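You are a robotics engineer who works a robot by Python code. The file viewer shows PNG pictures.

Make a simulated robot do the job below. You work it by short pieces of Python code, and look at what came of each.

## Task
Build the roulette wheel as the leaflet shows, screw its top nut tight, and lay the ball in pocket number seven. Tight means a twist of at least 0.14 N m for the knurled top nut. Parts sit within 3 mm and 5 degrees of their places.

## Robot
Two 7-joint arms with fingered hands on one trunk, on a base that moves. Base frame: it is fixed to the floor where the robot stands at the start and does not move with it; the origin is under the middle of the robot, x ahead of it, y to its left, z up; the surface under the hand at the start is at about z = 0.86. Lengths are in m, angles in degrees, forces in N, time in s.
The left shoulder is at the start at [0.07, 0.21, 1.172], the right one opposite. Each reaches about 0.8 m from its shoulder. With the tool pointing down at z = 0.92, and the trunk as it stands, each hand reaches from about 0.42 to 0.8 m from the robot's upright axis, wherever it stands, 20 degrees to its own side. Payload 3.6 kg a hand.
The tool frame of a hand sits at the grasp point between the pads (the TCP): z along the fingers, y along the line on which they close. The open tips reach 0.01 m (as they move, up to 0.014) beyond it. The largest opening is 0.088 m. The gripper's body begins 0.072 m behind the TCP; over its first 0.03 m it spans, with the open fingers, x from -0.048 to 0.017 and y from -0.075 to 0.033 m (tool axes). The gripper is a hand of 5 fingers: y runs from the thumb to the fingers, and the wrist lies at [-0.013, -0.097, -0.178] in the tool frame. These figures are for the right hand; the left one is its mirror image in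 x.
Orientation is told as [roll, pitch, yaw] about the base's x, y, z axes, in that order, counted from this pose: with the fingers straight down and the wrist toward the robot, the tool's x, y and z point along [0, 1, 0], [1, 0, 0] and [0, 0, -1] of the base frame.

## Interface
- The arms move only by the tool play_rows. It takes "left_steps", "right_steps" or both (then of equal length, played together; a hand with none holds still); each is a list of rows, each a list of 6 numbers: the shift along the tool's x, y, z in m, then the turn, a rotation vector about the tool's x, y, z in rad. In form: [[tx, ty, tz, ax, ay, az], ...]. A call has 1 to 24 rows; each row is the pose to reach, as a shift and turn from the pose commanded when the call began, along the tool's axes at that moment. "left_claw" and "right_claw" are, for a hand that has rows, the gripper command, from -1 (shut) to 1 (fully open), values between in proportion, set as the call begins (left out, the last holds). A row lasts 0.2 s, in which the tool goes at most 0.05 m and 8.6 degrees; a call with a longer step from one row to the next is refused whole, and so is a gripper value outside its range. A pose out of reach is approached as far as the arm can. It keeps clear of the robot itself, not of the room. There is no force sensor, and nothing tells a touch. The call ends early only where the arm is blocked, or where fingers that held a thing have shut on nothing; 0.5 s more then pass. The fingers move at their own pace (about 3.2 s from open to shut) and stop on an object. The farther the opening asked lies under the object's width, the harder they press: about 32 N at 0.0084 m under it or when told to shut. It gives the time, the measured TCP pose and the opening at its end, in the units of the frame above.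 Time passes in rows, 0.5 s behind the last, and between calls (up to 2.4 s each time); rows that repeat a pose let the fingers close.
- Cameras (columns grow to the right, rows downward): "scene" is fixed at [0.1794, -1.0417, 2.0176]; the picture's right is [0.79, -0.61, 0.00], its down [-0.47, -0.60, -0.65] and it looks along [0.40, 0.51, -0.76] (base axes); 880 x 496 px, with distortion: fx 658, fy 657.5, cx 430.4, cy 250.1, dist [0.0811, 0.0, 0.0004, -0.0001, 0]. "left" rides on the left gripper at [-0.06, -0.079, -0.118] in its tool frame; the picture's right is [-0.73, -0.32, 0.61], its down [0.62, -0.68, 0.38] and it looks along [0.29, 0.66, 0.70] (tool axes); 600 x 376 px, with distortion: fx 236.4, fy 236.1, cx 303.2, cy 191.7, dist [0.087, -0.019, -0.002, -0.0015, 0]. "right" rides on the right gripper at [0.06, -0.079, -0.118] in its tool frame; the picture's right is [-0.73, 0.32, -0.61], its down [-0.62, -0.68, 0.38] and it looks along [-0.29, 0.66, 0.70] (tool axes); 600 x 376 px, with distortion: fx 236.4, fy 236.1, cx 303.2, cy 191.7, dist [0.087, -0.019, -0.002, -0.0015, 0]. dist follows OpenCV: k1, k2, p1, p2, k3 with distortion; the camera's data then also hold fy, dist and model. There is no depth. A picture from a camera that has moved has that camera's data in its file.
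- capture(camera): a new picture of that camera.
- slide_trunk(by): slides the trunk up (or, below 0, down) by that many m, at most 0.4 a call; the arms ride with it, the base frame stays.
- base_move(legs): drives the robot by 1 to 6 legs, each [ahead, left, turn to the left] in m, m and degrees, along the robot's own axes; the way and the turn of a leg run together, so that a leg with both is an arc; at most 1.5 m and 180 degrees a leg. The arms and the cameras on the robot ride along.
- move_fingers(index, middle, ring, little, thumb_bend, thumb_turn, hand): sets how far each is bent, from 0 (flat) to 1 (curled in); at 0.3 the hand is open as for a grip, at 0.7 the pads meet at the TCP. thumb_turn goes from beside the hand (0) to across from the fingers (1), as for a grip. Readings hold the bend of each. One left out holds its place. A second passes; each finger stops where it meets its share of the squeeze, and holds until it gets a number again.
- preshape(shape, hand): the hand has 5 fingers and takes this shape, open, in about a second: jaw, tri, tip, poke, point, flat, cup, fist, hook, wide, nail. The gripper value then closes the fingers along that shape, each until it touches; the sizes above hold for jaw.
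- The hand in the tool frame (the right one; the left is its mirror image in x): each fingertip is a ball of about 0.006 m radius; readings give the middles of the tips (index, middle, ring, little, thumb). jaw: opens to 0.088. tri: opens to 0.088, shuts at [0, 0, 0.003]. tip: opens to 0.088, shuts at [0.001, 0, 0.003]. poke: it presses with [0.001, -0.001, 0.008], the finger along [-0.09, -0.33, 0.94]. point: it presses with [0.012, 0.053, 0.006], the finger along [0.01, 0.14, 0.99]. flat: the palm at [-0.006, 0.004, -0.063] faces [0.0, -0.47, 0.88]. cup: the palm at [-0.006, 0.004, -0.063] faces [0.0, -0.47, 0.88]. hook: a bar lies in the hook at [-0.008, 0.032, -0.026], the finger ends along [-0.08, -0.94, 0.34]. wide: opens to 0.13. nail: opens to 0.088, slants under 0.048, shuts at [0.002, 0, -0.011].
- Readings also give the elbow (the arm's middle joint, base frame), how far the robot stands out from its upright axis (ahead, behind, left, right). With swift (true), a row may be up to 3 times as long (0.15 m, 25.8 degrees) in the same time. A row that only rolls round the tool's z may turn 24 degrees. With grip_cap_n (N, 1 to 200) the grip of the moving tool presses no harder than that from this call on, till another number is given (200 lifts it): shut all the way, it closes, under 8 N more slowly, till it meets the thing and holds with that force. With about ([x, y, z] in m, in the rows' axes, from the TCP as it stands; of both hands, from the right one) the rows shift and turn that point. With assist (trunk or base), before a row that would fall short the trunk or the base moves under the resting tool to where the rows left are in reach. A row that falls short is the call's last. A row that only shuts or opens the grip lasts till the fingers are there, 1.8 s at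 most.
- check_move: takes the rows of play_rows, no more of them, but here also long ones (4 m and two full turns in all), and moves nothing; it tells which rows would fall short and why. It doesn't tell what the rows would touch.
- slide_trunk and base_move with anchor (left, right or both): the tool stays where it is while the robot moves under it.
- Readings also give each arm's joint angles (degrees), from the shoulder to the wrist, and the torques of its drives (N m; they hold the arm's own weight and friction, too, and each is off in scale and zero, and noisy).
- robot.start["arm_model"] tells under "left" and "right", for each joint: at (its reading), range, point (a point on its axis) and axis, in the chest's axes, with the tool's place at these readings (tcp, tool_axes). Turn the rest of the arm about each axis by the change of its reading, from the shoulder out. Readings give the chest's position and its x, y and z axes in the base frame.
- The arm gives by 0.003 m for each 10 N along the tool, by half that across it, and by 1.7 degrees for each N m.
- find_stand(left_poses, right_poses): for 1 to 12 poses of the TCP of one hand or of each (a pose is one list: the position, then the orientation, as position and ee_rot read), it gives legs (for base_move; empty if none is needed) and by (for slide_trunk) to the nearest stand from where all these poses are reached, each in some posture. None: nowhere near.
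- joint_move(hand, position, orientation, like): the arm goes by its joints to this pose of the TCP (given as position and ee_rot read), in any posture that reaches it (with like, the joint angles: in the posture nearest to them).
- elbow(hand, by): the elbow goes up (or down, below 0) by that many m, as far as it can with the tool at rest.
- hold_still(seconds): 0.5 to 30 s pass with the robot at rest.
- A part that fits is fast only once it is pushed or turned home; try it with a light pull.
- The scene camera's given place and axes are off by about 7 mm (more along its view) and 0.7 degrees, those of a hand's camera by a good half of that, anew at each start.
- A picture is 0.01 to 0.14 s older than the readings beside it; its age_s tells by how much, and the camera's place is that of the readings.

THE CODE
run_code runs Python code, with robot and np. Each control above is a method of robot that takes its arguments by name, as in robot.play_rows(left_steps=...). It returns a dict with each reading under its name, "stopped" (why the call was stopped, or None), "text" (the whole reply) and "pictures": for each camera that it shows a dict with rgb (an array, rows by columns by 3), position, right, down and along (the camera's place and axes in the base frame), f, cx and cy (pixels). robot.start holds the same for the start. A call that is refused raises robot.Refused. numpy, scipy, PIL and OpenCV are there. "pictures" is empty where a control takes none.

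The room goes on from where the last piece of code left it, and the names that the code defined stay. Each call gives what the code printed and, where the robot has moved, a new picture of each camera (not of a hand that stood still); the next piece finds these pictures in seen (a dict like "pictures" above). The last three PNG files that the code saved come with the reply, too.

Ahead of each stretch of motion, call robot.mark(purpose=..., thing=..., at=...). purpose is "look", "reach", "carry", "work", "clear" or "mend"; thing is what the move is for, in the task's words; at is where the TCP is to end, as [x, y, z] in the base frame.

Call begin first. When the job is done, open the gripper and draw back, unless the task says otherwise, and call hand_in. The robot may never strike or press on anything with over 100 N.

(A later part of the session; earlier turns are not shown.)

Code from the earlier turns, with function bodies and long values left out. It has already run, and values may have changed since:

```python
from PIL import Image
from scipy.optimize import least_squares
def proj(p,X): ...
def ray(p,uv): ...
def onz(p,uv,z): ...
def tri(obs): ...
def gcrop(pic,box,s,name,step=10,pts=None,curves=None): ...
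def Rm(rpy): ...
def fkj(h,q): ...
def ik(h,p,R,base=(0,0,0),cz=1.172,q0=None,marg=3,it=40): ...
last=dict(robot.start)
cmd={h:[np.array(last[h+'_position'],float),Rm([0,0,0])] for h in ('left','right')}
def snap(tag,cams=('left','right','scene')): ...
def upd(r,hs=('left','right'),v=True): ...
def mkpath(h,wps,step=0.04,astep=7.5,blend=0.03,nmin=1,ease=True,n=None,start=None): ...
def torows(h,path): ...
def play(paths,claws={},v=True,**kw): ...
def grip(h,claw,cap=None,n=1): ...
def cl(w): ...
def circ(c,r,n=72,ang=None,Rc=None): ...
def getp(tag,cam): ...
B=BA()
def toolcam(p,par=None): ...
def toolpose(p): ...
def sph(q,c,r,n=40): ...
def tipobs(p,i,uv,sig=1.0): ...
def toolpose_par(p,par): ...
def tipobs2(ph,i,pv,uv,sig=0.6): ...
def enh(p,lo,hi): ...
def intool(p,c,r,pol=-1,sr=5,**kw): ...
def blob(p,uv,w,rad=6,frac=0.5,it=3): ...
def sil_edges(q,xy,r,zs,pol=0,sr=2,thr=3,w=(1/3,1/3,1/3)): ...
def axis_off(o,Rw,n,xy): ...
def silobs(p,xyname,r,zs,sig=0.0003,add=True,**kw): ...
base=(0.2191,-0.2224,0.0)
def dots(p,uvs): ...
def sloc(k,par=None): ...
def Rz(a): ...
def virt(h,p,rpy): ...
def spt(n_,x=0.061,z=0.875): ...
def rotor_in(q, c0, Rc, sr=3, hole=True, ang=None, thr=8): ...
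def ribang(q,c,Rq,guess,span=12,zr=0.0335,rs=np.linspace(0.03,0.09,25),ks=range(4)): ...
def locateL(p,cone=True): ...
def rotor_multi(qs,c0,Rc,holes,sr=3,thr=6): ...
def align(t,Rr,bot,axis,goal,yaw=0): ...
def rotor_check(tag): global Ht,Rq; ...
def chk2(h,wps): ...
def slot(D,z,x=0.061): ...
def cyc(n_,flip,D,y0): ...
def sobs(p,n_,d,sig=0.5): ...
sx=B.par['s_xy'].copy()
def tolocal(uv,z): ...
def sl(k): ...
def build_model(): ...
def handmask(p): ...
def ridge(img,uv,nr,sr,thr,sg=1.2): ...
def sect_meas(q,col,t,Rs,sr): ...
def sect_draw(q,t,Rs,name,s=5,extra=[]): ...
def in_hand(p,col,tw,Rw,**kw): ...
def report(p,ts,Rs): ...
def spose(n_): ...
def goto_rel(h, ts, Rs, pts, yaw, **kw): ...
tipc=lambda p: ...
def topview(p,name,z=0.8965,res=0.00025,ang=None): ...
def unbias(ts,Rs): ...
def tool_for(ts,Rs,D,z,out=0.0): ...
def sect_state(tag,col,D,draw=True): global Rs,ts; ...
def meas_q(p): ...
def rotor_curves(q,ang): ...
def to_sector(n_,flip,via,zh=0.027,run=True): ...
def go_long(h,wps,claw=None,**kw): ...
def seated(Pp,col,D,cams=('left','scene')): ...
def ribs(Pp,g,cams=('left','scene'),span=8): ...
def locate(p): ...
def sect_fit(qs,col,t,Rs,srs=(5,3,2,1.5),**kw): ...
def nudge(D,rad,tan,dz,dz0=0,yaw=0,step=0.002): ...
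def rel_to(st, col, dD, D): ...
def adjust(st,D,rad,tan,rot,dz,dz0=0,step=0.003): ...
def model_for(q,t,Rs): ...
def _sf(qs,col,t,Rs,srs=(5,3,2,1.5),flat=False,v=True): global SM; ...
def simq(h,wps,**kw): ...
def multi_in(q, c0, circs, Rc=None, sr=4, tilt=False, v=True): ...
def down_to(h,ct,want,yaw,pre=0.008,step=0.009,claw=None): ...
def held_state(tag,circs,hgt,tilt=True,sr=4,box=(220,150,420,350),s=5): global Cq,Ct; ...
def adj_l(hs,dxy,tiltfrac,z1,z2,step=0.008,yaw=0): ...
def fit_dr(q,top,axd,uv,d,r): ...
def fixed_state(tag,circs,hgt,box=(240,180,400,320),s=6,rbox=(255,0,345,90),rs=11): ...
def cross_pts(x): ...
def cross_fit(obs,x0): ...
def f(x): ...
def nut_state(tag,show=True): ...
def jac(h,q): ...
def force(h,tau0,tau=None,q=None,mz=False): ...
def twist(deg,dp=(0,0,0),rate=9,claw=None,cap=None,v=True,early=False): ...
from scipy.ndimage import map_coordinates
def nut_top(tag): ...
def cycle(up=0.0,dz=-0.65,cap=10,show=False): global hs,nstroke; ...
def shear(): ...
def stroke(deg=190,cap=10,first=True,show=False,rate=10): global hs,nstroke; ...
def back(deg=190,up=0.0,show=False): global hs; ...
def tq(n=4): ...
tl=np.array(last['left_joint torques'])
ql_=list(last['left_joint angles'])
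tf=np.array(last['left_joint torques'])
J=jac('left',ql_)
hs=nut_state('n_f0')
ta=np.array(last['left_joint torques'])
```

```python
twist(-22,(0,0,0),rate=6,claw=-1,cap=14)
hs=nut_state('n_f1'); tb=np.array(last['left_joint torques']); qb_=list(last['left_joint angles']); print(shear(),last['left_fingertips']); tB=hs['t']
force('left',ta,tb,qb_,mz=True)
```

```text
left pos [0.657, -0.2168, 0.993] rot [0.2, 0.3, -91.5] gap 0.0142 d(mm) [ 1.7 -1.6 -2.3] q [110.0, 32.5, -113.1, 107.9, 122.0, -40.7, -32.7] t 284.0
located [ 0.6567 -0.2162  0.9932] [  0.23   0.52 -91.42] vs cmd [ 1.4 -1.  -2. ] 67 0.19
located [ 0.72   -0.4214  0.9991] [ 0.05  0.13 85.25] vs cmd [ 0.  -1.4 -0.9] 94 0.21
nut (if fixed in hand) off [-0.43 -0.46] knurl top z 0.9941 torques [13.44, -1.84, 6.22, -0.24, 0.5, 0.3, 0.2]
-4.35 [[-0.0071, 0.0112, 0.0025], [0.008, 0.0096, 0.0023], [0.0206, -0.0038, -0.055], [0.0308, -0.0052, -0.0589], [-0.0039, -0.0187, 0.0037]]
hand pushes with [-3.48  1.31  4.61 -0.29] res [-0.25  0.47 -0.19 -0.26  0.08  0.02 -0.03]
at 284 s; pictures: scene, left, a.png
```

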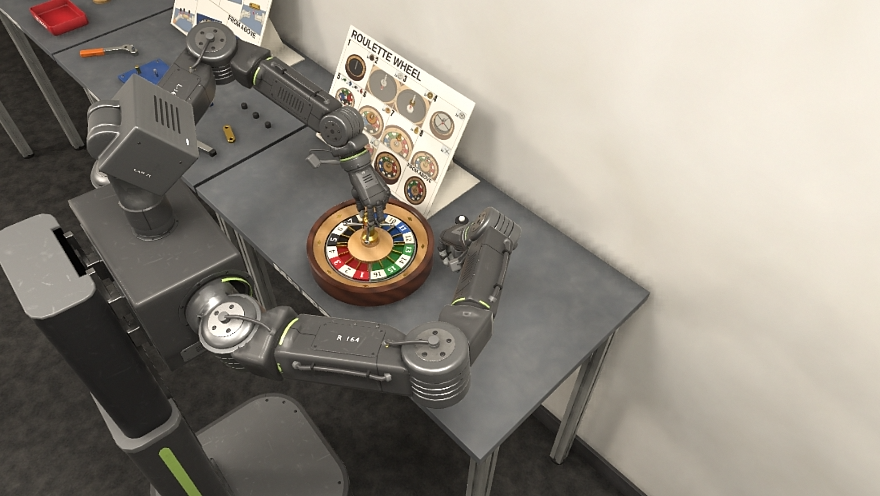

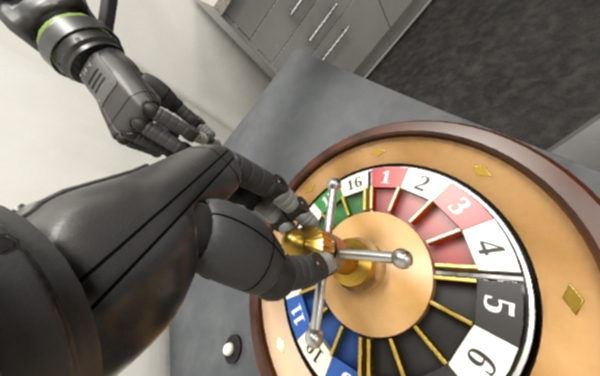

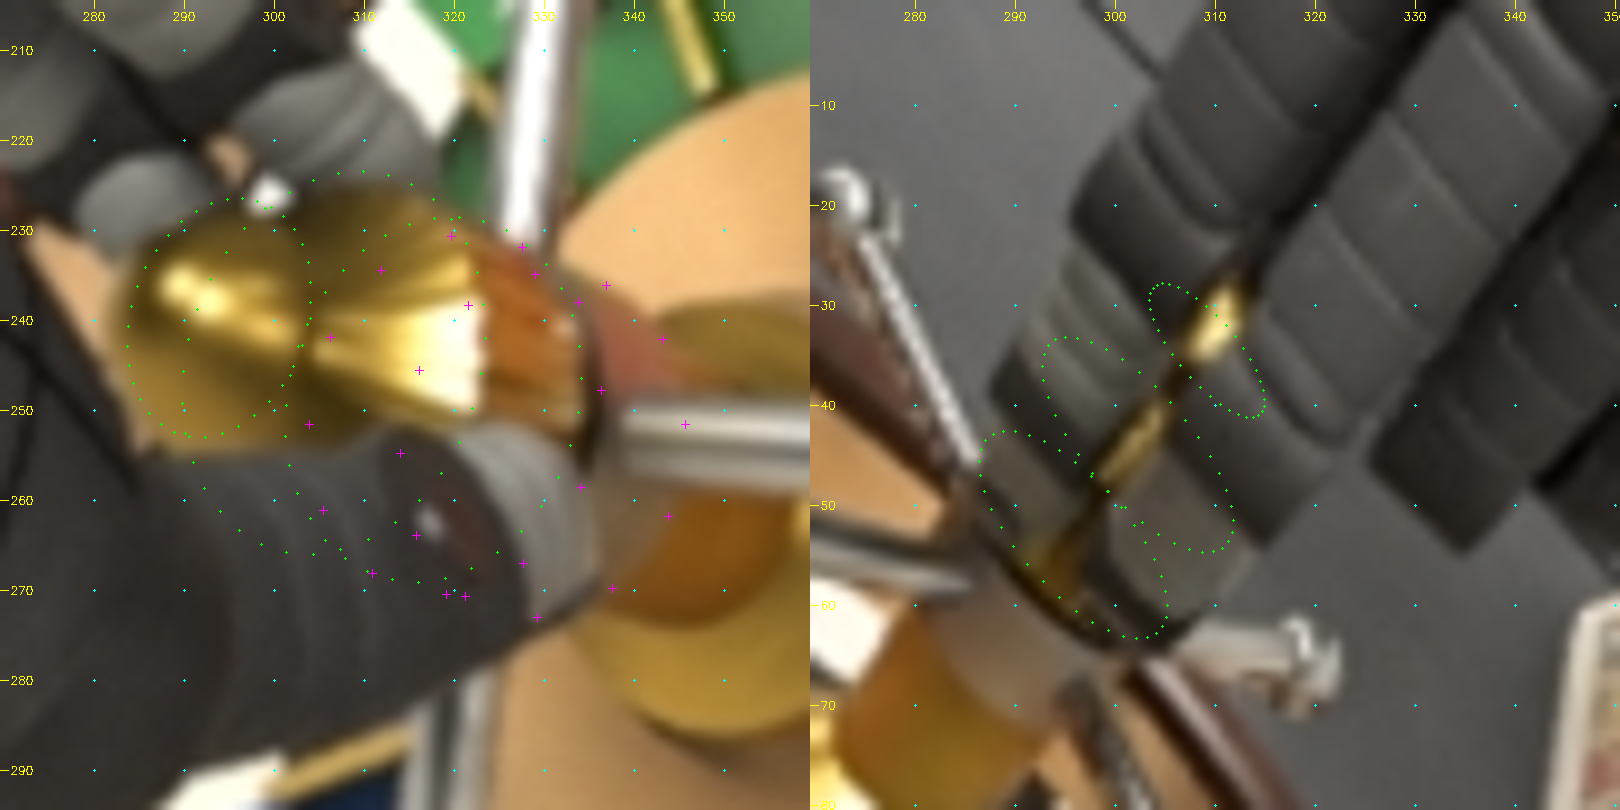

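```python
twist(-10,(0,0,0),rate=5)
hs=nut_state('n_f2'); tb=np.array(last['left_joint torques']); qb_=list(last['left_joint angles']); print(shear(),last['left_fingertips']); tB=hs['t']
robot.mark(purpose='clear',thing='top nut',at=[sx[0],sx[1],1.04])
grip('left',cl(0.044)); tf=np.array(last['left_joint torques']); print(tb,tf)
F=force('left',tf,tb,qb_,mz=True); r_=tB[:2]-sx; print('about axis',F[3]+r_[0]*F[1]-r_[1]*F[0])
hs=nut_state('n_f3')
```

```text
left pos [0.6565, -0.2162, 0.9944] rot [0.2, 0.4, -101.7] gap 0.014 d(mm) [ 1.7 -1.2 -0.9] q [105.4, 32.0, -108.0, 103.8, 126.0, -48.7, -45.3] t 285.0
located [ 0.6542 -0.2155  0.9931] [   0.16    0.53 -101.48] vs cmd [-0.6 -0.4 -2.2] 65 0.2
located [ 0.7194 -0.4211  0.9994] [-0.03  0.13 85.22] vs cmd [-0.6 -1.1 -0.6] 96 0.23
nut (if fixed in hand) off [-2.39  0.11] knurl top z 0.9939 torques [14.09, -1.36, 6.83, -1.38, 0.27, 0.71, -0.03]
-3.7 [[-0.0088, 0.0091, 0.0035], [0.0092, 0.0109, 0.0026], [0.0206, -0.0038, -0.055], [0.0308, -0.0052, -0.0589], [-0.0035, -0.0164, 0.0031]]
left pos [0.6568, -0.2176, 0.9948] rot [0.0, 0.6, -101.8] gap 0.0433 d(mm) [ 2.  -2.6 -0.5] q [105.2, 31.8, -107.8, 103.5, 126.2, -49.0, -45.8] t 286.9
[14.09 -1.36  6.83 -1.38  0.27  0.71 -0.03] [14.   -0.53  5.78 -0.53  0.41  0.37  0.24]
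hand pushes with [ 1.81 -1.49  0.94 -0.28] res [ 0.56  0.51 -0.23  0.46 -0.02  0.04 -0.  ]
about axis -0.272286427276973
located [ 0.6555 -0.2163  0.993 ] [   0.05    0.65 -101.77] vs cmd [ 0.7 -1.3 -2.3] 67 0.23
located [ 0.7197 -0.4215  0.9992] [-0.02  0.09 85.21] vs cmd [-0.3 -1.5 -0.8] 92 0.21
nut (if fixed in hand) off [-1.09 -0.73] knurl top z 0.9938 torques [14.0, -0.53, 5.78, -0.53, 0.41, 0.37, 0.24]
at 287 s; pictures: scene, left, a.png
```

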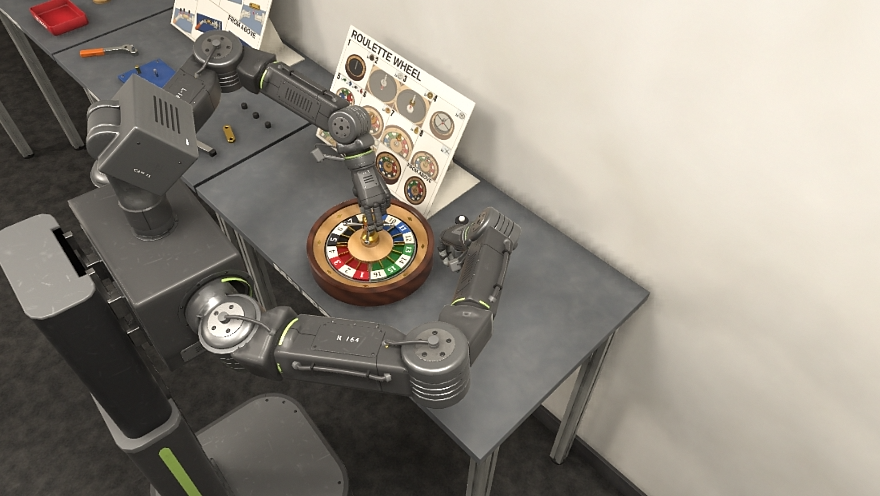

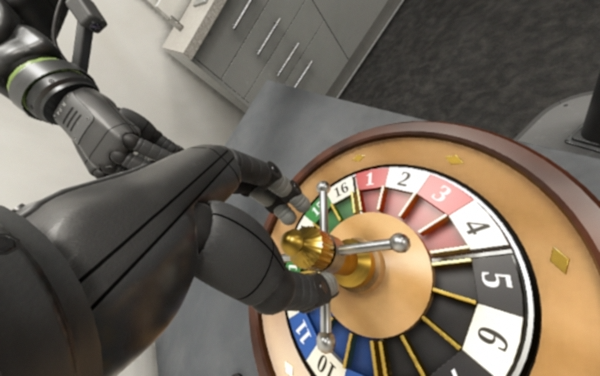

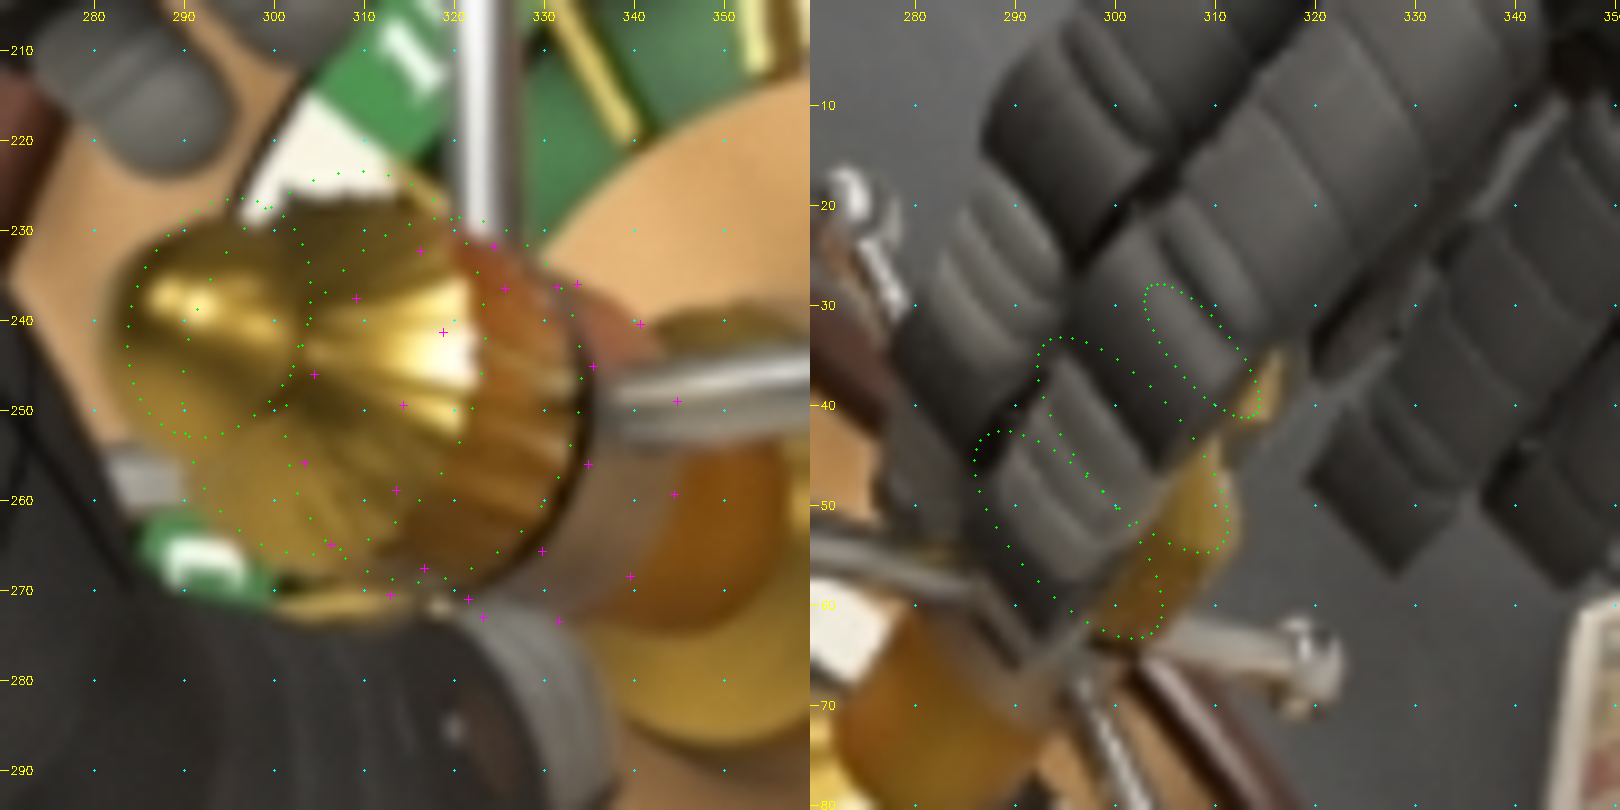

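```python
La=getp('n_b2','left'); Lb=getp('n_t1','left'); Lc=getp('n_f1','left'); Ld=getp('n_o8','left')
ims=[gcrop(La,(380,0,520,140),5,None,step=10),gcrop(Lb,(200,110,340,250),5,None,step=10)]
Image.fromarray(np.hstack(ims)).save('a.png')
S=getp('n_f3','scene'); gcrop(S,(400,80,520,240),6,'b.png',step=10)
gcrop(Ld,(410,200,560,376),6,'c.png',step=10)
```

```text
at 287 s; pictures: a.png, b.png, c.png
```

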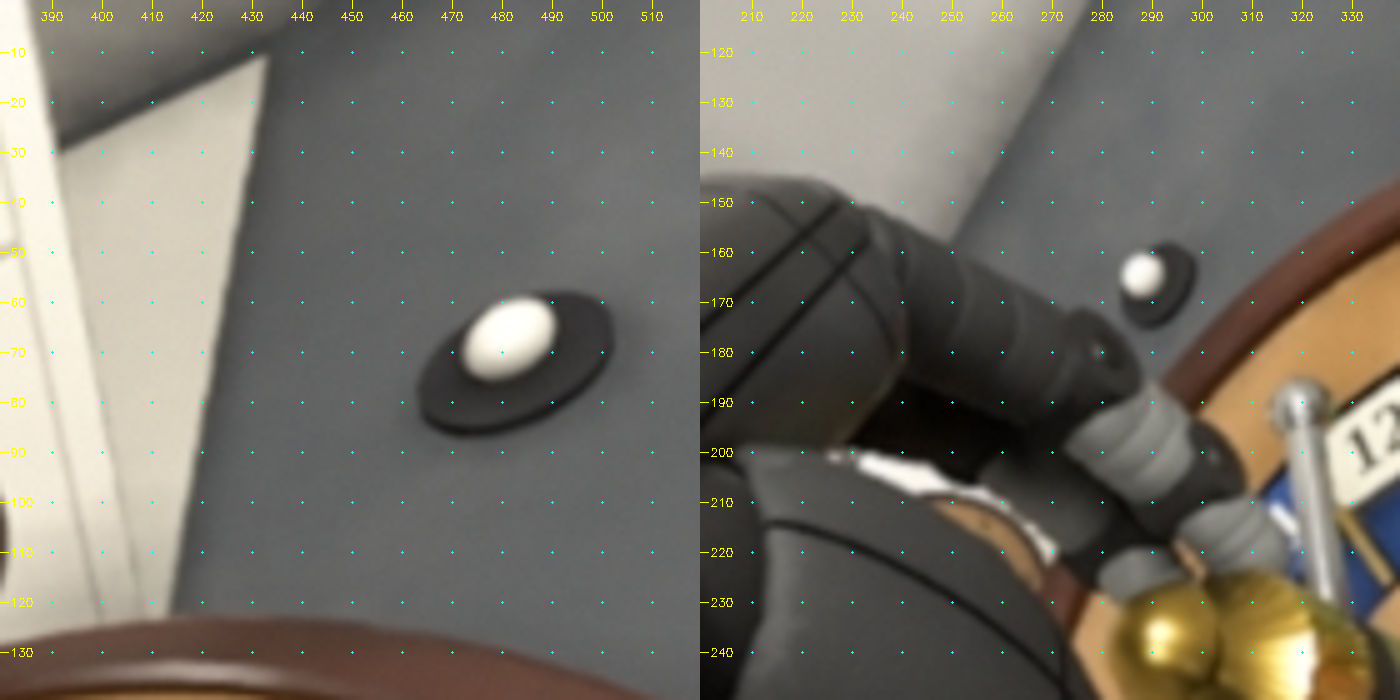

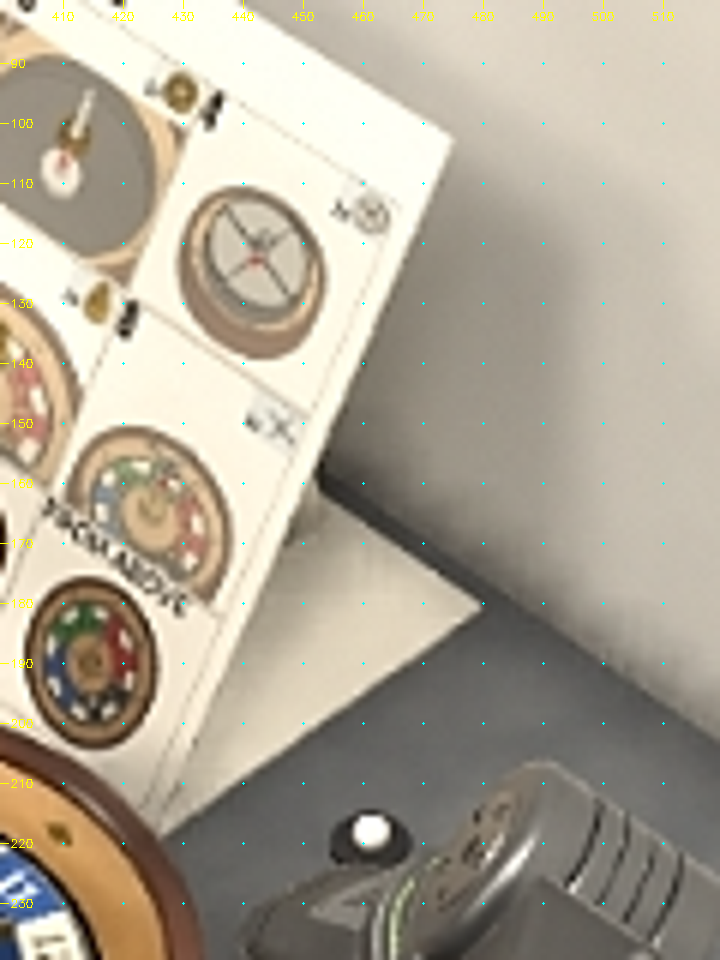

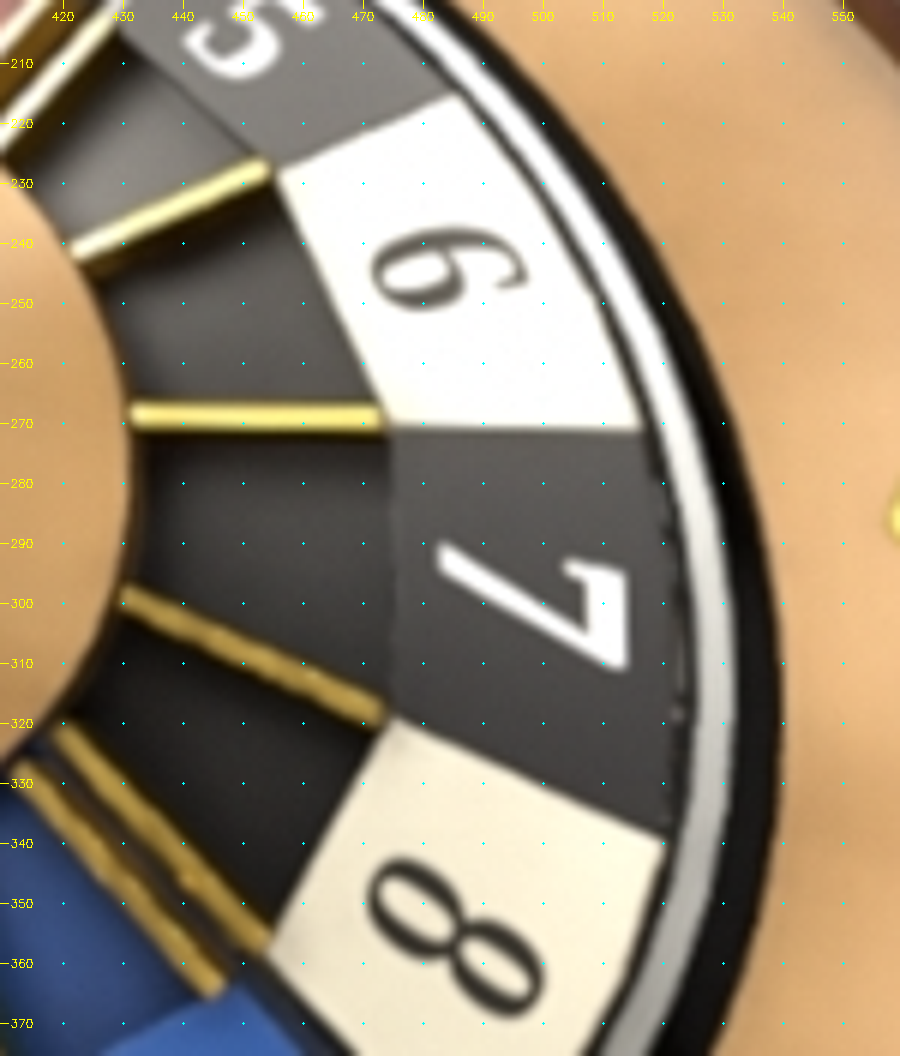

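```python
qa,qb,qc,qd,qs=[B.cam(p) for p in(La,Lb,Lc,Ld,S)]
def cen(p,uv,r=14,thr=170):
    g=p['rgb'].astype(float).mean(2); u,v=int(uv[0]),int(uv[1]); w=(g[v-r:v+r+1,u-r:u+r+1]>thr); yy,xx=np.nonzero(w); return np.array([xx.mean()+u-r,yy.mean()+v-r]),w.sum()
ob=[(qa,cen(La,(481,67),thr=130)[0]),(qb,cen(Lb,(288,164),7,130)[0]),(qc,cen(Lc,(228,349),9,130)[0]),(qs,cen(S,(461,218),5,150)[0])]
print([o[1] for o in ob]); print(tri(ob), B.X('ball'))
print('leaflet top corner',tri([(qs,(475.3,102.7)),(qb,(70,89))]),'base corner',onz(qs,(480,180.3),0.861),onz(qa,(433,10.5),0.861),onz(qa,(413,122),0.861))
fr=onz(qd,[(432,268.5),(473,268.8),(430,298.7),(473,318.3)],0.909)[:,:2]-sx
print([(round(np.hypot(*f_)*1000,1),round(np.degrees(np.arctan2(f_[1],f_[0])),1)) for f_ in fr])
print(last['chest position'],[ (k,last[k]) for k in last if 'stands' in k or 'axis' in k])
```

```text
[array([481.4155,  66.6232]), array([287.5614, 164.1754]), array([226.944, 348.544]), array([461.5, 218. ])]
(array([ 0.8903, -0.25  ,  0.8705]), [array([-0. , -0.2]), array([0. , 0.1]), array([ 0.1, -0.2]), array([ 0., -0.])]) [ 0.8896 -0.2503  0.8716]
leaflet top corner (array([ 0.9736, -0.1782,  1.1229]), [array([0.1, 0.1]), array([-0.3,  0.1])]) base corner [[ 1.0149 -0.1721  0.861 ]] [[ 1.016  -0.1739  0.861 ]] [[ 0.8388 -0.1939  0.861 ]]
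[(np.float64(52.0), np.float64(98.9)), (np.float64(75.6), np.float64(99.1)), (np.float64(51.9), np.float64(76.2)), (np.float64(75.8), np.float64(76.5))]
[0.2195, -0.2225, 1.1675] [('stands out', [0.56, 0.267, 0.416, 0.526])]
at 287 s; pictures: none, as the robot has not moved
```

```python
BALL=np.array([0.8903,-0.25,0.8705]); a7=np.radians(87.65); P7=np.r_[sx+0.0635*np.array([np.cos(a7),np.sin(a7)]),0.907]
def boxpts(lo,hi,n=7): return np.stack(np.meshgrid(*[np.linspace(lo[i],hi[i],n) for i in range(3)]),-1).reshape(-1,3)
HM=np.concatenate([boxpts([-0.017,-0.075,-0.102],[0.048,0.033,-0.072]),boxpts([-0.02,-0.046,-0.075],[0.048,0.042,-0.028]),boxpts([-0.015,-0.036,-0.03],[0.016,0.036,-0.006])])
LE=np.linspace([0.81,-0.197,0.86],[0.9736,-0.178,1.123],40); LP=np.concatenate([LE+np.array([-0.11,0.99,0])*s_ for s_ in np.arange(0,0.15,0.01)])
from scipy.spatial import cKDTree
CR=np.concatenate([np.linspace(np.r_[sx,0.9735],cross_pts(np.r_[sx,0.9735,0,0,np.radians(51.7)])[k],12) for k in range(4)])
NU=np.linspace(np.r_[sx,0.93],np.r_[sx,1.0],12)
def clr(p,R_):
    W=p+HM@R_.T; T_=cKDTree(W); return [round(v*1000) for v in(T_.query(LP)[0].min(),T_.query(CR)[0].min()-0.005,T_.query(NU)[0].min()-0.013,T_.query(circ(np.r_[sx,0.925],0.133,90))[0].min()-0.008)]
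for ro,ya in[(0,-15),(10,-15),(15,-15),(15,-25),(12,-20)]:
    R_=Rm([ro,0,ya]); g=BALL-R_@np.array([0.0005,0,0.005])
    path=[(cmd['left'][0]+[0,0,0.045],cmd['left'][1]),(np.array([0.79,-0.245,1.01]),Rm([ro/2,0,-35])),(g+[0,0,0.025],R_),(g,R_)]
    print(ro,ya,clr(g,R_),clr(g+[0,0,0.025],R_),robot.check_move(left_steps=torows('left',path))['text'].split('\n')[0])
for ro,ya in[(-10,0),(-15,0),(-20,0),(-20,-10),(-20,7)]:
    R2=Rm([ro,0,ya]); g2=P7+[0,0,0.010]-R2@np.array([0.0005,0,0.005])
    print(ro,ya,clr(g2,R2),robot.check_move(left_steps=torows('left',path+[(np.array([0.80,-0.22,1.0]),Rm([0,0,-10])),(g2+[0,0.02,0.06],R2),(g2,R2)]))['text'].split('\n')[0])
```

```text
0 -15 [2, 111, 146, 27] [3, 111, 146, 46] every row is in reach
10 -15 [10, 109, 146, 24] [7, 109, 146, 43] every row is in reach
15 -15 [13, 108, 146, 23] [12, 108, 146, 40] every row is in reach
15 -25 [12, 103, 140, 18] [7, 104, 140, 38] every row is in reach
12 -20 [10, 106, 143, 21] [7, 107, 143, 40] every row is in reach
-10 0 [124, 8, 36, 11] every row is in reach
-15 0 [122, 13, 38, 6] every row is in reach
-20 0 [119, 17, 40, 1] every row is in reach
-20 -10 [112, 12, 39, -1] every row is in reach
-20 7 [124, 19, 39, 0] every row is in reach
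at 287 s; pictures: scene
```

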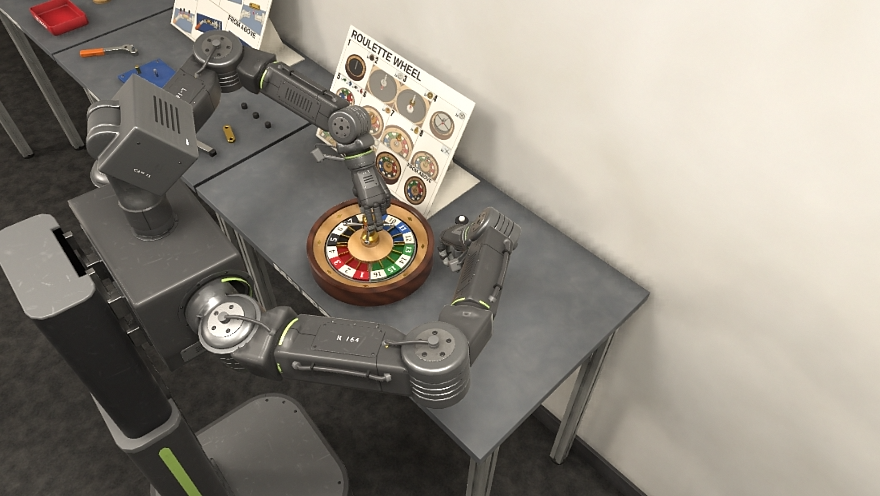

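```python
for ro,pi_,ya in[(15,0,-5),(15,0,5),(15,0,15),(12,-8,0),(15,-8,-5),(15,-8,10),(10,-8,20),(5,-10,30),(18,-6,-8)]:
    R_=Rm([ro,pi_,ya]); g=BALL-R_@np.array([0.0005,0,0.005])
    path=[(cmd['left'][0]+[0,0,0.045],cmd['left'][1]),(np.array([0.79,-0.25,1.01]),Rm([ro/2,0,-30])),(g+[0,0,0.025],R_),(g,R_)]
    qq,e=ik('left',g,R_,base,last['chest position'][2],np.array([90,0,-90,40,60,-50,60.]),marg=0.5)
    print(ro,pi_,ya,clr(g,R_),clr(g+[0,0,0.025],R_),qq.round(0),robot.check_move(left_steps=torows('left',path))['text'].split('\n')[0][:110])
for ro,ya in[(-12,7),(-12,15),(-10,10)]:
    R2=Rm([ro,0,ya]); g2=P7+[0,0,0.010]-R2@np.array([0.0005,0,0.005]); print(ro,ya,[clr(g2+[0,d*0.3,d],R2) for d in(0,0.02,0.04,0.06)])
```

```text
15 0 -5 [16, 113, 147, 29] [19, 113, 147, 46] [  82.   -8. -103.   40.   54.  -62.   53.] every row is in reach
15 0 5 [24, 112, 144, 32] [25, 112, 144, 45] [  80.  -16. -103.   26.   55.  -65.   56.] every row is in reach
15 0 15 [30, 110, 144, 32] [27, 110, 144, 40] [ 78. -22. -96.  14.  49. -68.  59.] left hand would fall short: row 3, 4 (row 3: joint 2 at its end (1 is at the shoulder); short by 0.005 m and 1
12 -8 0 [17, 99, 130, 15] [19, 101, 130, 34] [  82.   -5. -106.   50.   45.  -63.   71.] every row is in reach
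15 -8 -5 [15, 99, 132, 15] [18, 100, 132, 32] [  82.   -4. -107.   51.   44.  -62.   67.] every row is in reach
15 -8 10 [27, 96, 132, 17] [26, 98, 132, 35] [  80.  -14. -107.   35.   47.  -69.   72.] every row is in reach
10 -8 20 [29, 95, 131, 14] [25, 96, 131, 31] [  79.  -17. -105.   28.   48.  -70.   78.] every row is in reach
5 -10 30 [20, 91, 129, 9] [15, 92, 129, 26] [  78.  -20. -105.   23.   46.  -72.   87.] every row is in reach
18 -6 -8 [15, 102, 136, 17] [19, 103, 136, 33] [  82.   -5. -107.   49.   46.  -62.   61.] every row is in reach
-12 7 [[126, 13, 37, 8], [136, 15, 43, 27], [146, 22, 49, 41], [156, 32, 55, 56]]
-12 15 [[128, 7, 35, 7], [138, 9, 40, 27], [148, 20, 46, 39], [158, 30, 52, 55]]
-10 10 [[127, 9, 35, 10], [137, 11, 41, 28], [147, 22, 46, 41], [157, 31, 54, 56]]
at 287 s; pictures: scene
```

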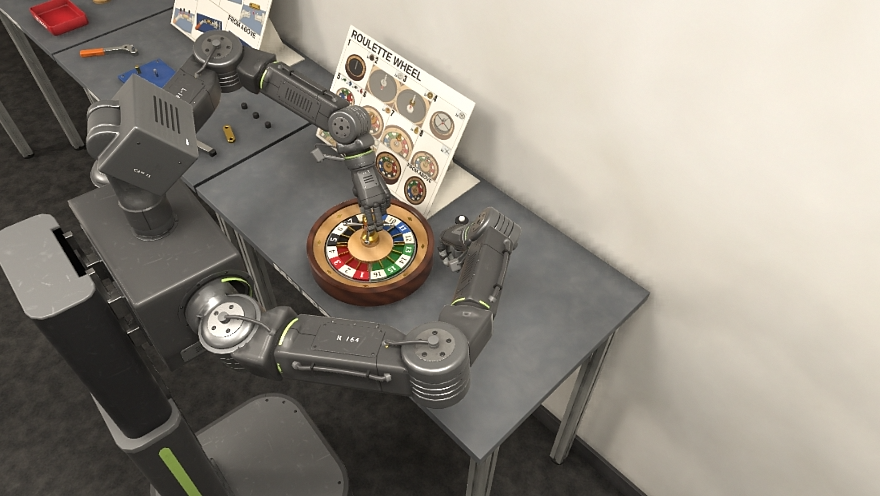

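```python
Rb=Rm([12,-4,2]); WB=np.array([0.0005,-0.001,0.0055]); gb=BALL-Rb@WB
cmd['left']=[hs['t'].copy(),hs['R'].copy()]
wps=[(cmd['left'][0]+[0,0,0.045],Rm([0,0,-90])),(np.array([0.76,-0.245,1.025]),Rm([5,0,-30])),(gb+[-0.035,-0.012,0.07],Rb),(gb+[0,-0.003,0.024],None)]
pathL=mkpath('left',wps,step=0.035,astep=8.4); print(len(pathL))
qq=np.array(last['left_joint angles']); off=np.array([base[0],base[1],last['chest position'][2]])
for p_,R__ in pathL+[(gb,Rb)]:
    qq,e=ik('left',p_,R__,base,last['chest position'][2],qq,marg=0.5); J_=fkj('left',qq)[3]+off
    fa=np.concatenate([np.linspace(J_[3],J_[5],20),np.linspace(J_[5],p_+R__@[0.013,-0.03,-0.09],8)])
    camp=p_+R__@[-0.06,-0.079,-0.118]
    print(p_.round(3),clr(p_,R__),'fore-nut',round(np.linalg.norm(fa-np.r_[sx,1.011],axis=1).min(),3),'fore-leaf',round(cKDTree(LP).query(fa)[0].min(),3),'elbow',J_[3].round(2),'cam',camp.round(2),round(e,1))
print(robot.check_move(left_steps=torows('left',pathL))['text'])
```

```text
16
[ 0.656 -0.216  1.01 ] [178, 37, 4, 120] fore-nut 0.094 fore-leaf 0.243 elbow [0.55 0.13 1.24] cam [ 0.61 -0.13  1.13] 0.0
[ 0.659 -0.217  1.033] [192, 61, 27, 137] fore-nut 0.116 fore-leaf 0.256 elbow [0.54 0.14 1.26] cam [ 0.6  -0.14  1.15] 0.1
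[ 0.671 -0.221  1.036] [188, 63, 29, 133] fore-nut 0.119 fore-leaf 0.252 elbow [0.54 0.13 1.28] cam [ 0.6  -0.15  1.15] 0.1
[ 0.685 -0.224  1.034] [175, 62, 28, 125] fore-nut 0.119 fore-leaf 0.244 elbow [0.53 0.12 1.3 ] cam [ 0.6  -0.17  1.15] 0.1
[ 0.7   -0.228  1.033] [160, 59, 29, 116] fore-nut 0.12 fore-leaf 0.236 elbow [0.53 0.1  1.32] cam [ 0.61 -0.19  1.15] 0.2
[ 0.714 -0.232  1.031] [145, 58, 30, 109] fore-nut 0.121 fore-leaf 0.228 elbow [0.53 0.08 1.34] cam [ 0.62 -0.2   1.15] 0.0
[ 0.728 -0.236  1.029] [132, 57, 36, 104] fore-nut 0.123 fore-leaf 0.22 elbow [0.52 0.05 1.35] cam [ 0.63 -0.22  1.14] 0.0
[ 0.742 -0.24   1.027] [119, 56, 46, 100] fore-nut 0.126 fore-leaf 0.212 elbow [0.52 0.02 1.37] cam [ 0.64 -0.24  1.14] 0.0
[ 0.757 -0.244  1.024] [106, 54, 59, 95] fore-nut 0.129 fore-leaf 0.202 elbow [ 0.52 -0.01  1.37] cam [ 0.65 -0.26  1.14] 0.2
[ 0.777 -0.248  1.011] [86, 53, 73, 82] fore-nut 0.131 fore-leaf 0.184 elbow [ 0.52 -0.05  1.36] cam [ 0.67 -0.28  1.12] 0.1
[ 0.801 -0.253  0.991] [63, 65, 82, 62] fore-nut 0.135 fore-leaf 0.161 elbow [ 0.53 -0.07  1.34] cam [ 0.7 -0.3  1.1] 0.1
[ 0.825 -0.258  0.972] [44, 78, 91, 41] fore-nut 0.141 fore-leaf 0.14 elbow [ 0.55 -0.09  1.31] cam [ 0.73 -0.32  1.07] 0.1
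[ 0.848 -0.261  0.952] [33, 82, 102, 33] fore-nut 0.15 fore-leaf 0.122 elbow [ 0.56 -0.11  1.27] cam [ 0.76 -0.34  1.05] 0.0
[ 0.87  -0.26   0.928] [29, 91, 119, 38] fore-nut 0.136 fore-leaf 0.101 elbow [ 0.57 -0.11  1.23] cam [ 0.79 -0.35  1.03] 0.0
[ 0.884 -0.256  0.909] [25, 101, 132, 39] fore-nut 0.122 fore-leaf 0.085 elbow [ 0.57 -0.12  1.21] cam [ 0.8  -0.34  1.01] 0.0
[ 0.891 -0.255  0.9  ] [23, 108, 138, 43] fore-nut 0.114 fore-leaf 0.079 elbow [ 0.57 -0.12  1.19] cam [ 0.81 -0.34  1.  ] 0.1
[ 0.891 -0.252  0.876] [19, 106, 138, 23] fore-nut 0.095 fore-leaf 0.071 elbow [ 0.58 -0.12  1.17] cam [ 0.81 -0.34  0.97] 0.0
every row is in reach
left fingertips at the last pose, as now bent (base frame): [[0.92, -0.262, 0.899], [0.92, -0.249, 0.902], [0.883, -0.246, 0.951], [0.88, -0.238, 0.958], [0.863, -0.258, 0.898]]
at 287 s; pictures: scene
```

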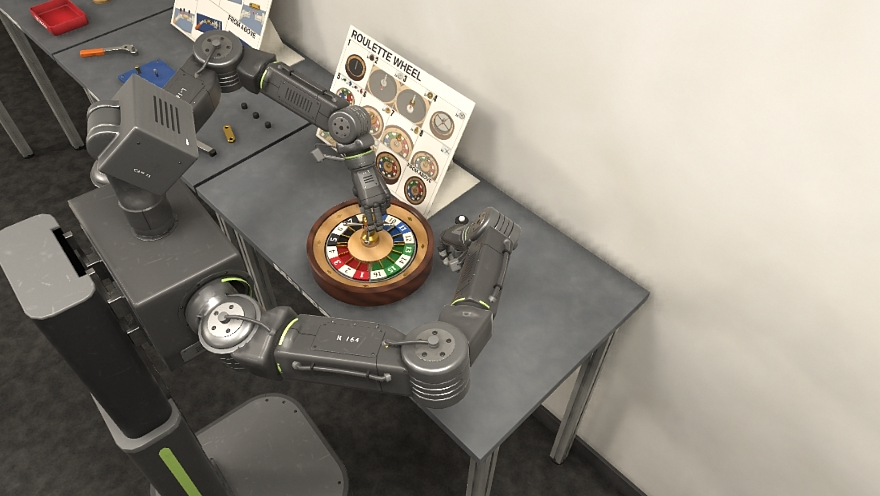

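```python
cmd['right']=list(locate(hs['P']['right']))
pathR=mkpath('right',[(np.array([0.68,-0.53,1.03]),Rm([0,0,60]))],n=9)
pathR=pathR+[pathR[-1]]*(len(pathL)-len(pathR))
r=robot.check_move(left_steps=torows('left',pathL),right_steps=torows('right',pathR)); print(r['text'].split('\n')[0])
assert 'every row' in r['text']
robot.mark(purpose='reach',thing='ball',at=[float(v) for v in gb])
play({'left':pathL,'right':pathR},{'right':1.0})
P=snap('ball_hover'); L50=P['left']
t50,R50=toolpose(L50); q50=toolcam(L50)
gcrop(L50,(260,180,400,320),7,'a.png',step=10,pts=proj(B.cam(L50),[BALL]))
print(last['left_elbow'],last['chest position'])
```

```text
located [ 0.7197 -0.4215  0.9991] [-0.01  0.11 85.21] vs cmd [-0.3 -1.5 -0.9] 96 0.21
every row is in reach
left pos [0.8932, -0.2562, 0.9015] rot [11.6, -4.0, 1.9] gap 0.0435 d(mm) [ 2.2 -1.6  1.7] q [86.8, -7.6, -107.7, 45.3, 56.2, -64.2, 66.0] t 291.4
right pos [0.6815, -0.5303, 1.0286] rot [0.2, -0.2, 60.1] gap 0.0827 d(mm) [ 1.5 -0.3 -1.4] q [112.9, 79.3, -108.2, 107.1, 116.8, -62.1, -37.5] t 291.4
[0.5855, -0.0786, 1.1387] [0.2189, -0.2233, 1.1678]
at 291 s; pictures: scene, right, left, a.png
```

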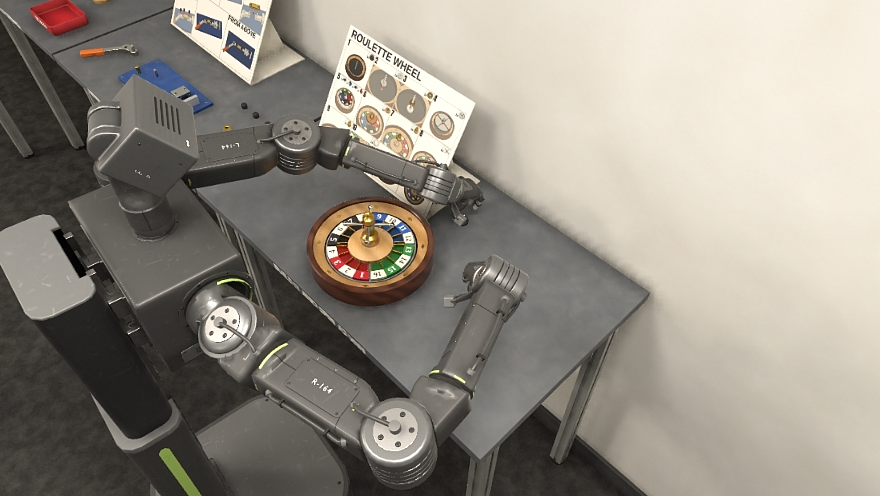

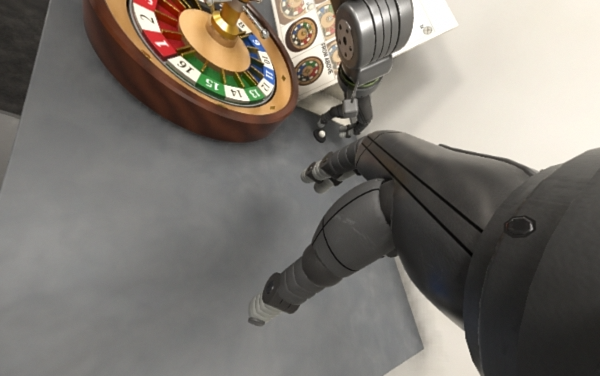

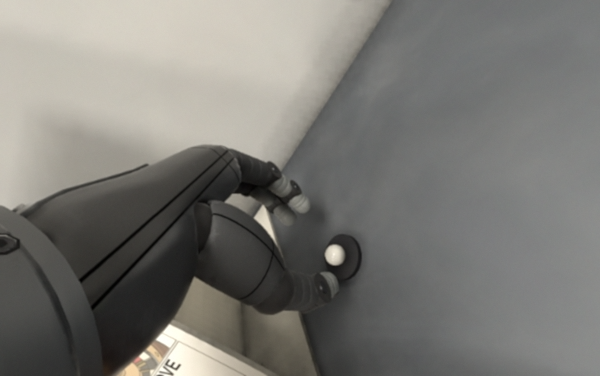

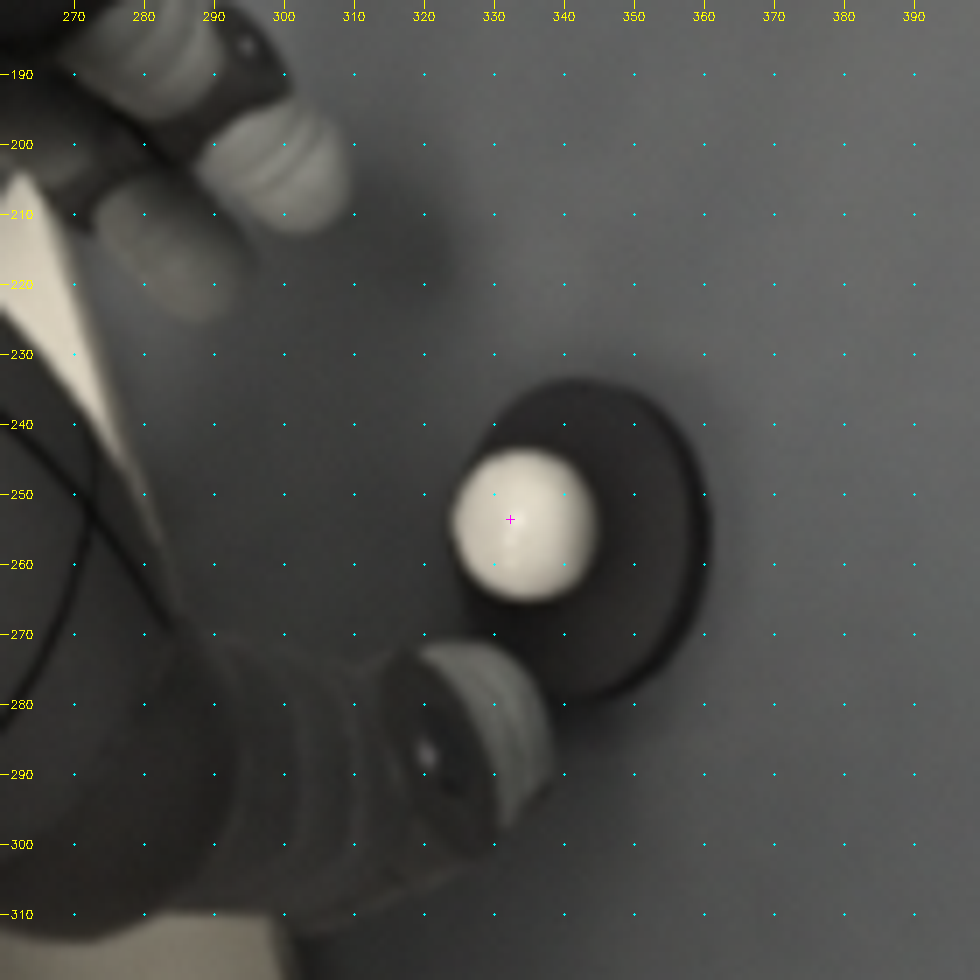

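```python
def ball_fit(p,q,uv0,r0,rb=0.008):
    g=p['rgb'].astype(float).mean(2); g=(g/255)**2.2; pts=[]
    for a in np.radians(np.arange(0,360,10)):
        rs=np.arange(r0-3,r0+3,0.1); pr=map_coordinates(g,[uv0[1]+rs*np.sin(a),uv0[0]+rs*np.cos(a)],order=3); k=np.argmin(np.gradient(pr)); pts.append([uv0[0]+rs[k]*np.cos(a),uv0[1]+rs[k]*np.sin(a)])
    pts=np.array(pts); d=ray(q,pts); o=np.array(q['position'])
    so=least_squares(lambda c:(np.linalg.norm(np.cross(d,c-o),axis=1)-rb)/np.linalg.norm(c-o)*236,o+d.mean(0)*0.17,loss='cauchy',f_scale=0.3,x_scale=1e-3)
    return so.x,pts[abs(so.fun)<0.5]
cb,pts=ball_fit(L50,q50,(334.4,254.2),10.5); print('by size',cb*1000,len(pts))
ca,_=ball_fit(La,qa,(481.4,66.9),8.7); print('check on far picture',ca,np.linalg.norm(BALL-qa['position'])/np.linalg.norm(ca-qa['position'])*8)
ca,_=ball_fit(Lc,qc,(227,348.6),6.5); print('check on far picture',ca,np.linalg.norm(BALL-qc['position'])/np.linalg.norm(ca-qc['position'])*8)
print('by readings',R50.T@(BALL-t50)*1000,t50,'by cmd',cmd['left'][1].T@(BALL-cmd['left'][0])*1000)
uvb=proj(q50,[cb])[0]
for d in(0.028,0.030,0.032,0.034): c=onz(q50,uvb,d)[0]; print(d,c*1000,'tcp',BALL-R50@c,'r',8*np.linalg.norm(c-q50['position'])/np.linalg.norm(cb-q50['position']))
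print(tipc(L50) if False else '')
Rr50=P['right']; locate(Rr50); qr=B.cam(Rr50)
tips=np.array(last['left_fingertips'])+[0,0,0.002]
gcrop(Rr50,(300,100,380,160),14,'a.png',step=10,pts=np.r_[proj(qr,[BALL]),proj(qr,t50+tips[[0,1,4]]@R50.T)])
```

```text
by size [10.8005  9.9089 58.1823] 31
check on far picture [ 0.9442 -0.2359  0.8144] 6.4992678705143145
check on far picture [ 1.0365 -0.3061  0.7523] 5.3457115925986525
by readings [ 0.2722 -2.7408 30.1626] [ 0.8912 -0.2563  0.9001] by cmd [-1.5466 -2.5697 29.5489]
0.028 [-1.7399 -5.2582 28.    ] tcp [ 0.8938 -0.2538  0.8986] r 6.6144925136221255
0.03 [-0.909  -4.2531 30.    ] tcp [ 0.8927 -0.2551  0.9003] r 6.70630163672462
0.032 [-0.078  -3.2481 32.    ] tcp [ 0.8916 -0.2563  0.902 ] r 6.798110759827115
0.034 [ 0.753  -2.2431 34.    ] tcp [ 0.8905 -0.2576  0.9037] r 6.88991988292961

located [ 0.6809 -0.5292  1.0291] [ 0.26 -0.07 60.04] vs cmd [ 0.9  0.8 -0.9] 70 0.15
at 291 s; pictures: a.png
```

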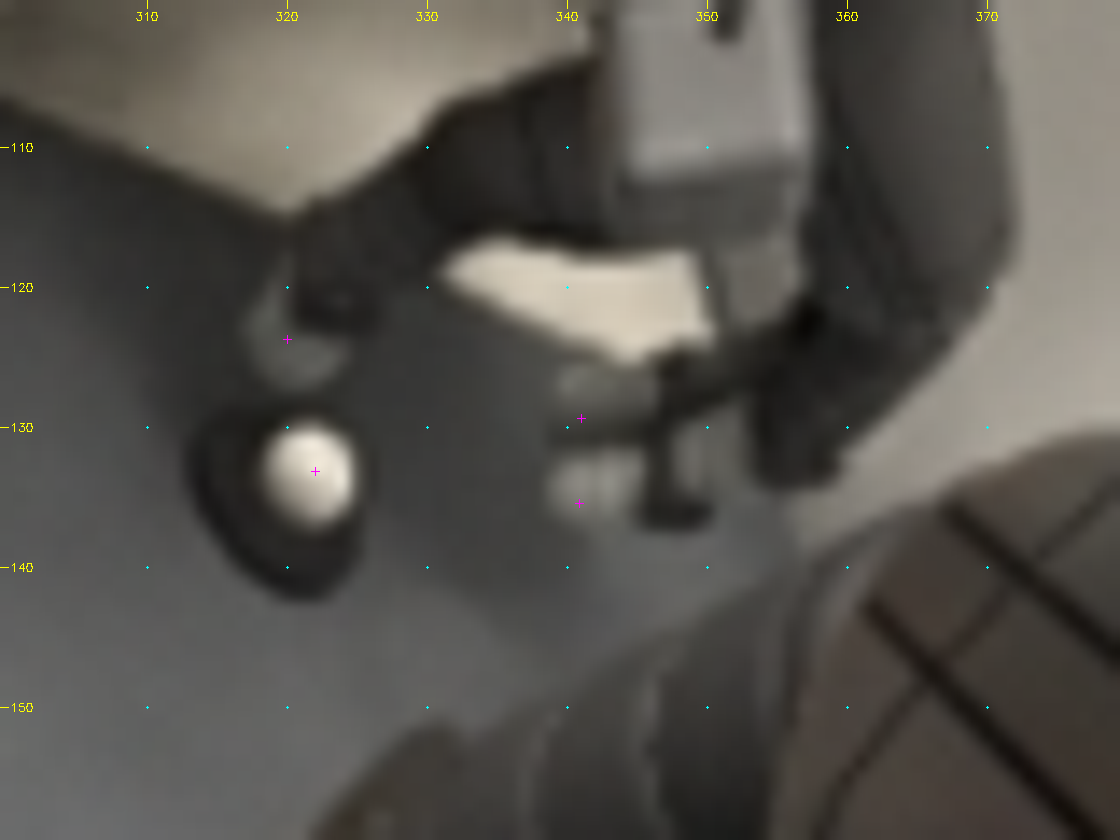

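```python
cb=np.array([-0.0003,-0.0035,0.0315])
cmd['left']=[BALL-R50@cb,R50.copy()]
Rb=Rm([10,-3,2]); WB=np.array([0.0008,-0.0008,0.005]); gb=BALL-Rb@WB
print(clr(gb,Rb)); t0=last['left_joint torques']
go_long('left',[(gb+[0,0,0.010],Rb),(gb,None)],claw=cl(0.028),step=0.008,blend=0.003)
force('left',t0)
P=snap('ball_low'); L51=P['left']; q51=toolcam(L51)
gcrop(L51,(260,190,360,290),9,'a.png',step=10,pts=proj(q51,[WB]))
gcrop(P['right'],(300,105,360,160),15,'b.png',step=10)
```

```text
[18, 108, 139, 24]
5 every row is in reach
left pos [0.8911, -0.252, 0.8751] rot [10.1, -3.0, 1.9] gap 0.0297 d(mm) [ 0.2 -0.4 -0.2] q [80.5, -6.1, -99.1, 44.3, 47.6, -64.4, 64.0] t 292.9
hand pushes with [-0.96 -0.89  0.92] res [ 0.6   0.68  0.28 -0.54  0.13  0.02  0.04]
at 293 s; pictures: scene, left, a.png, b.png
```

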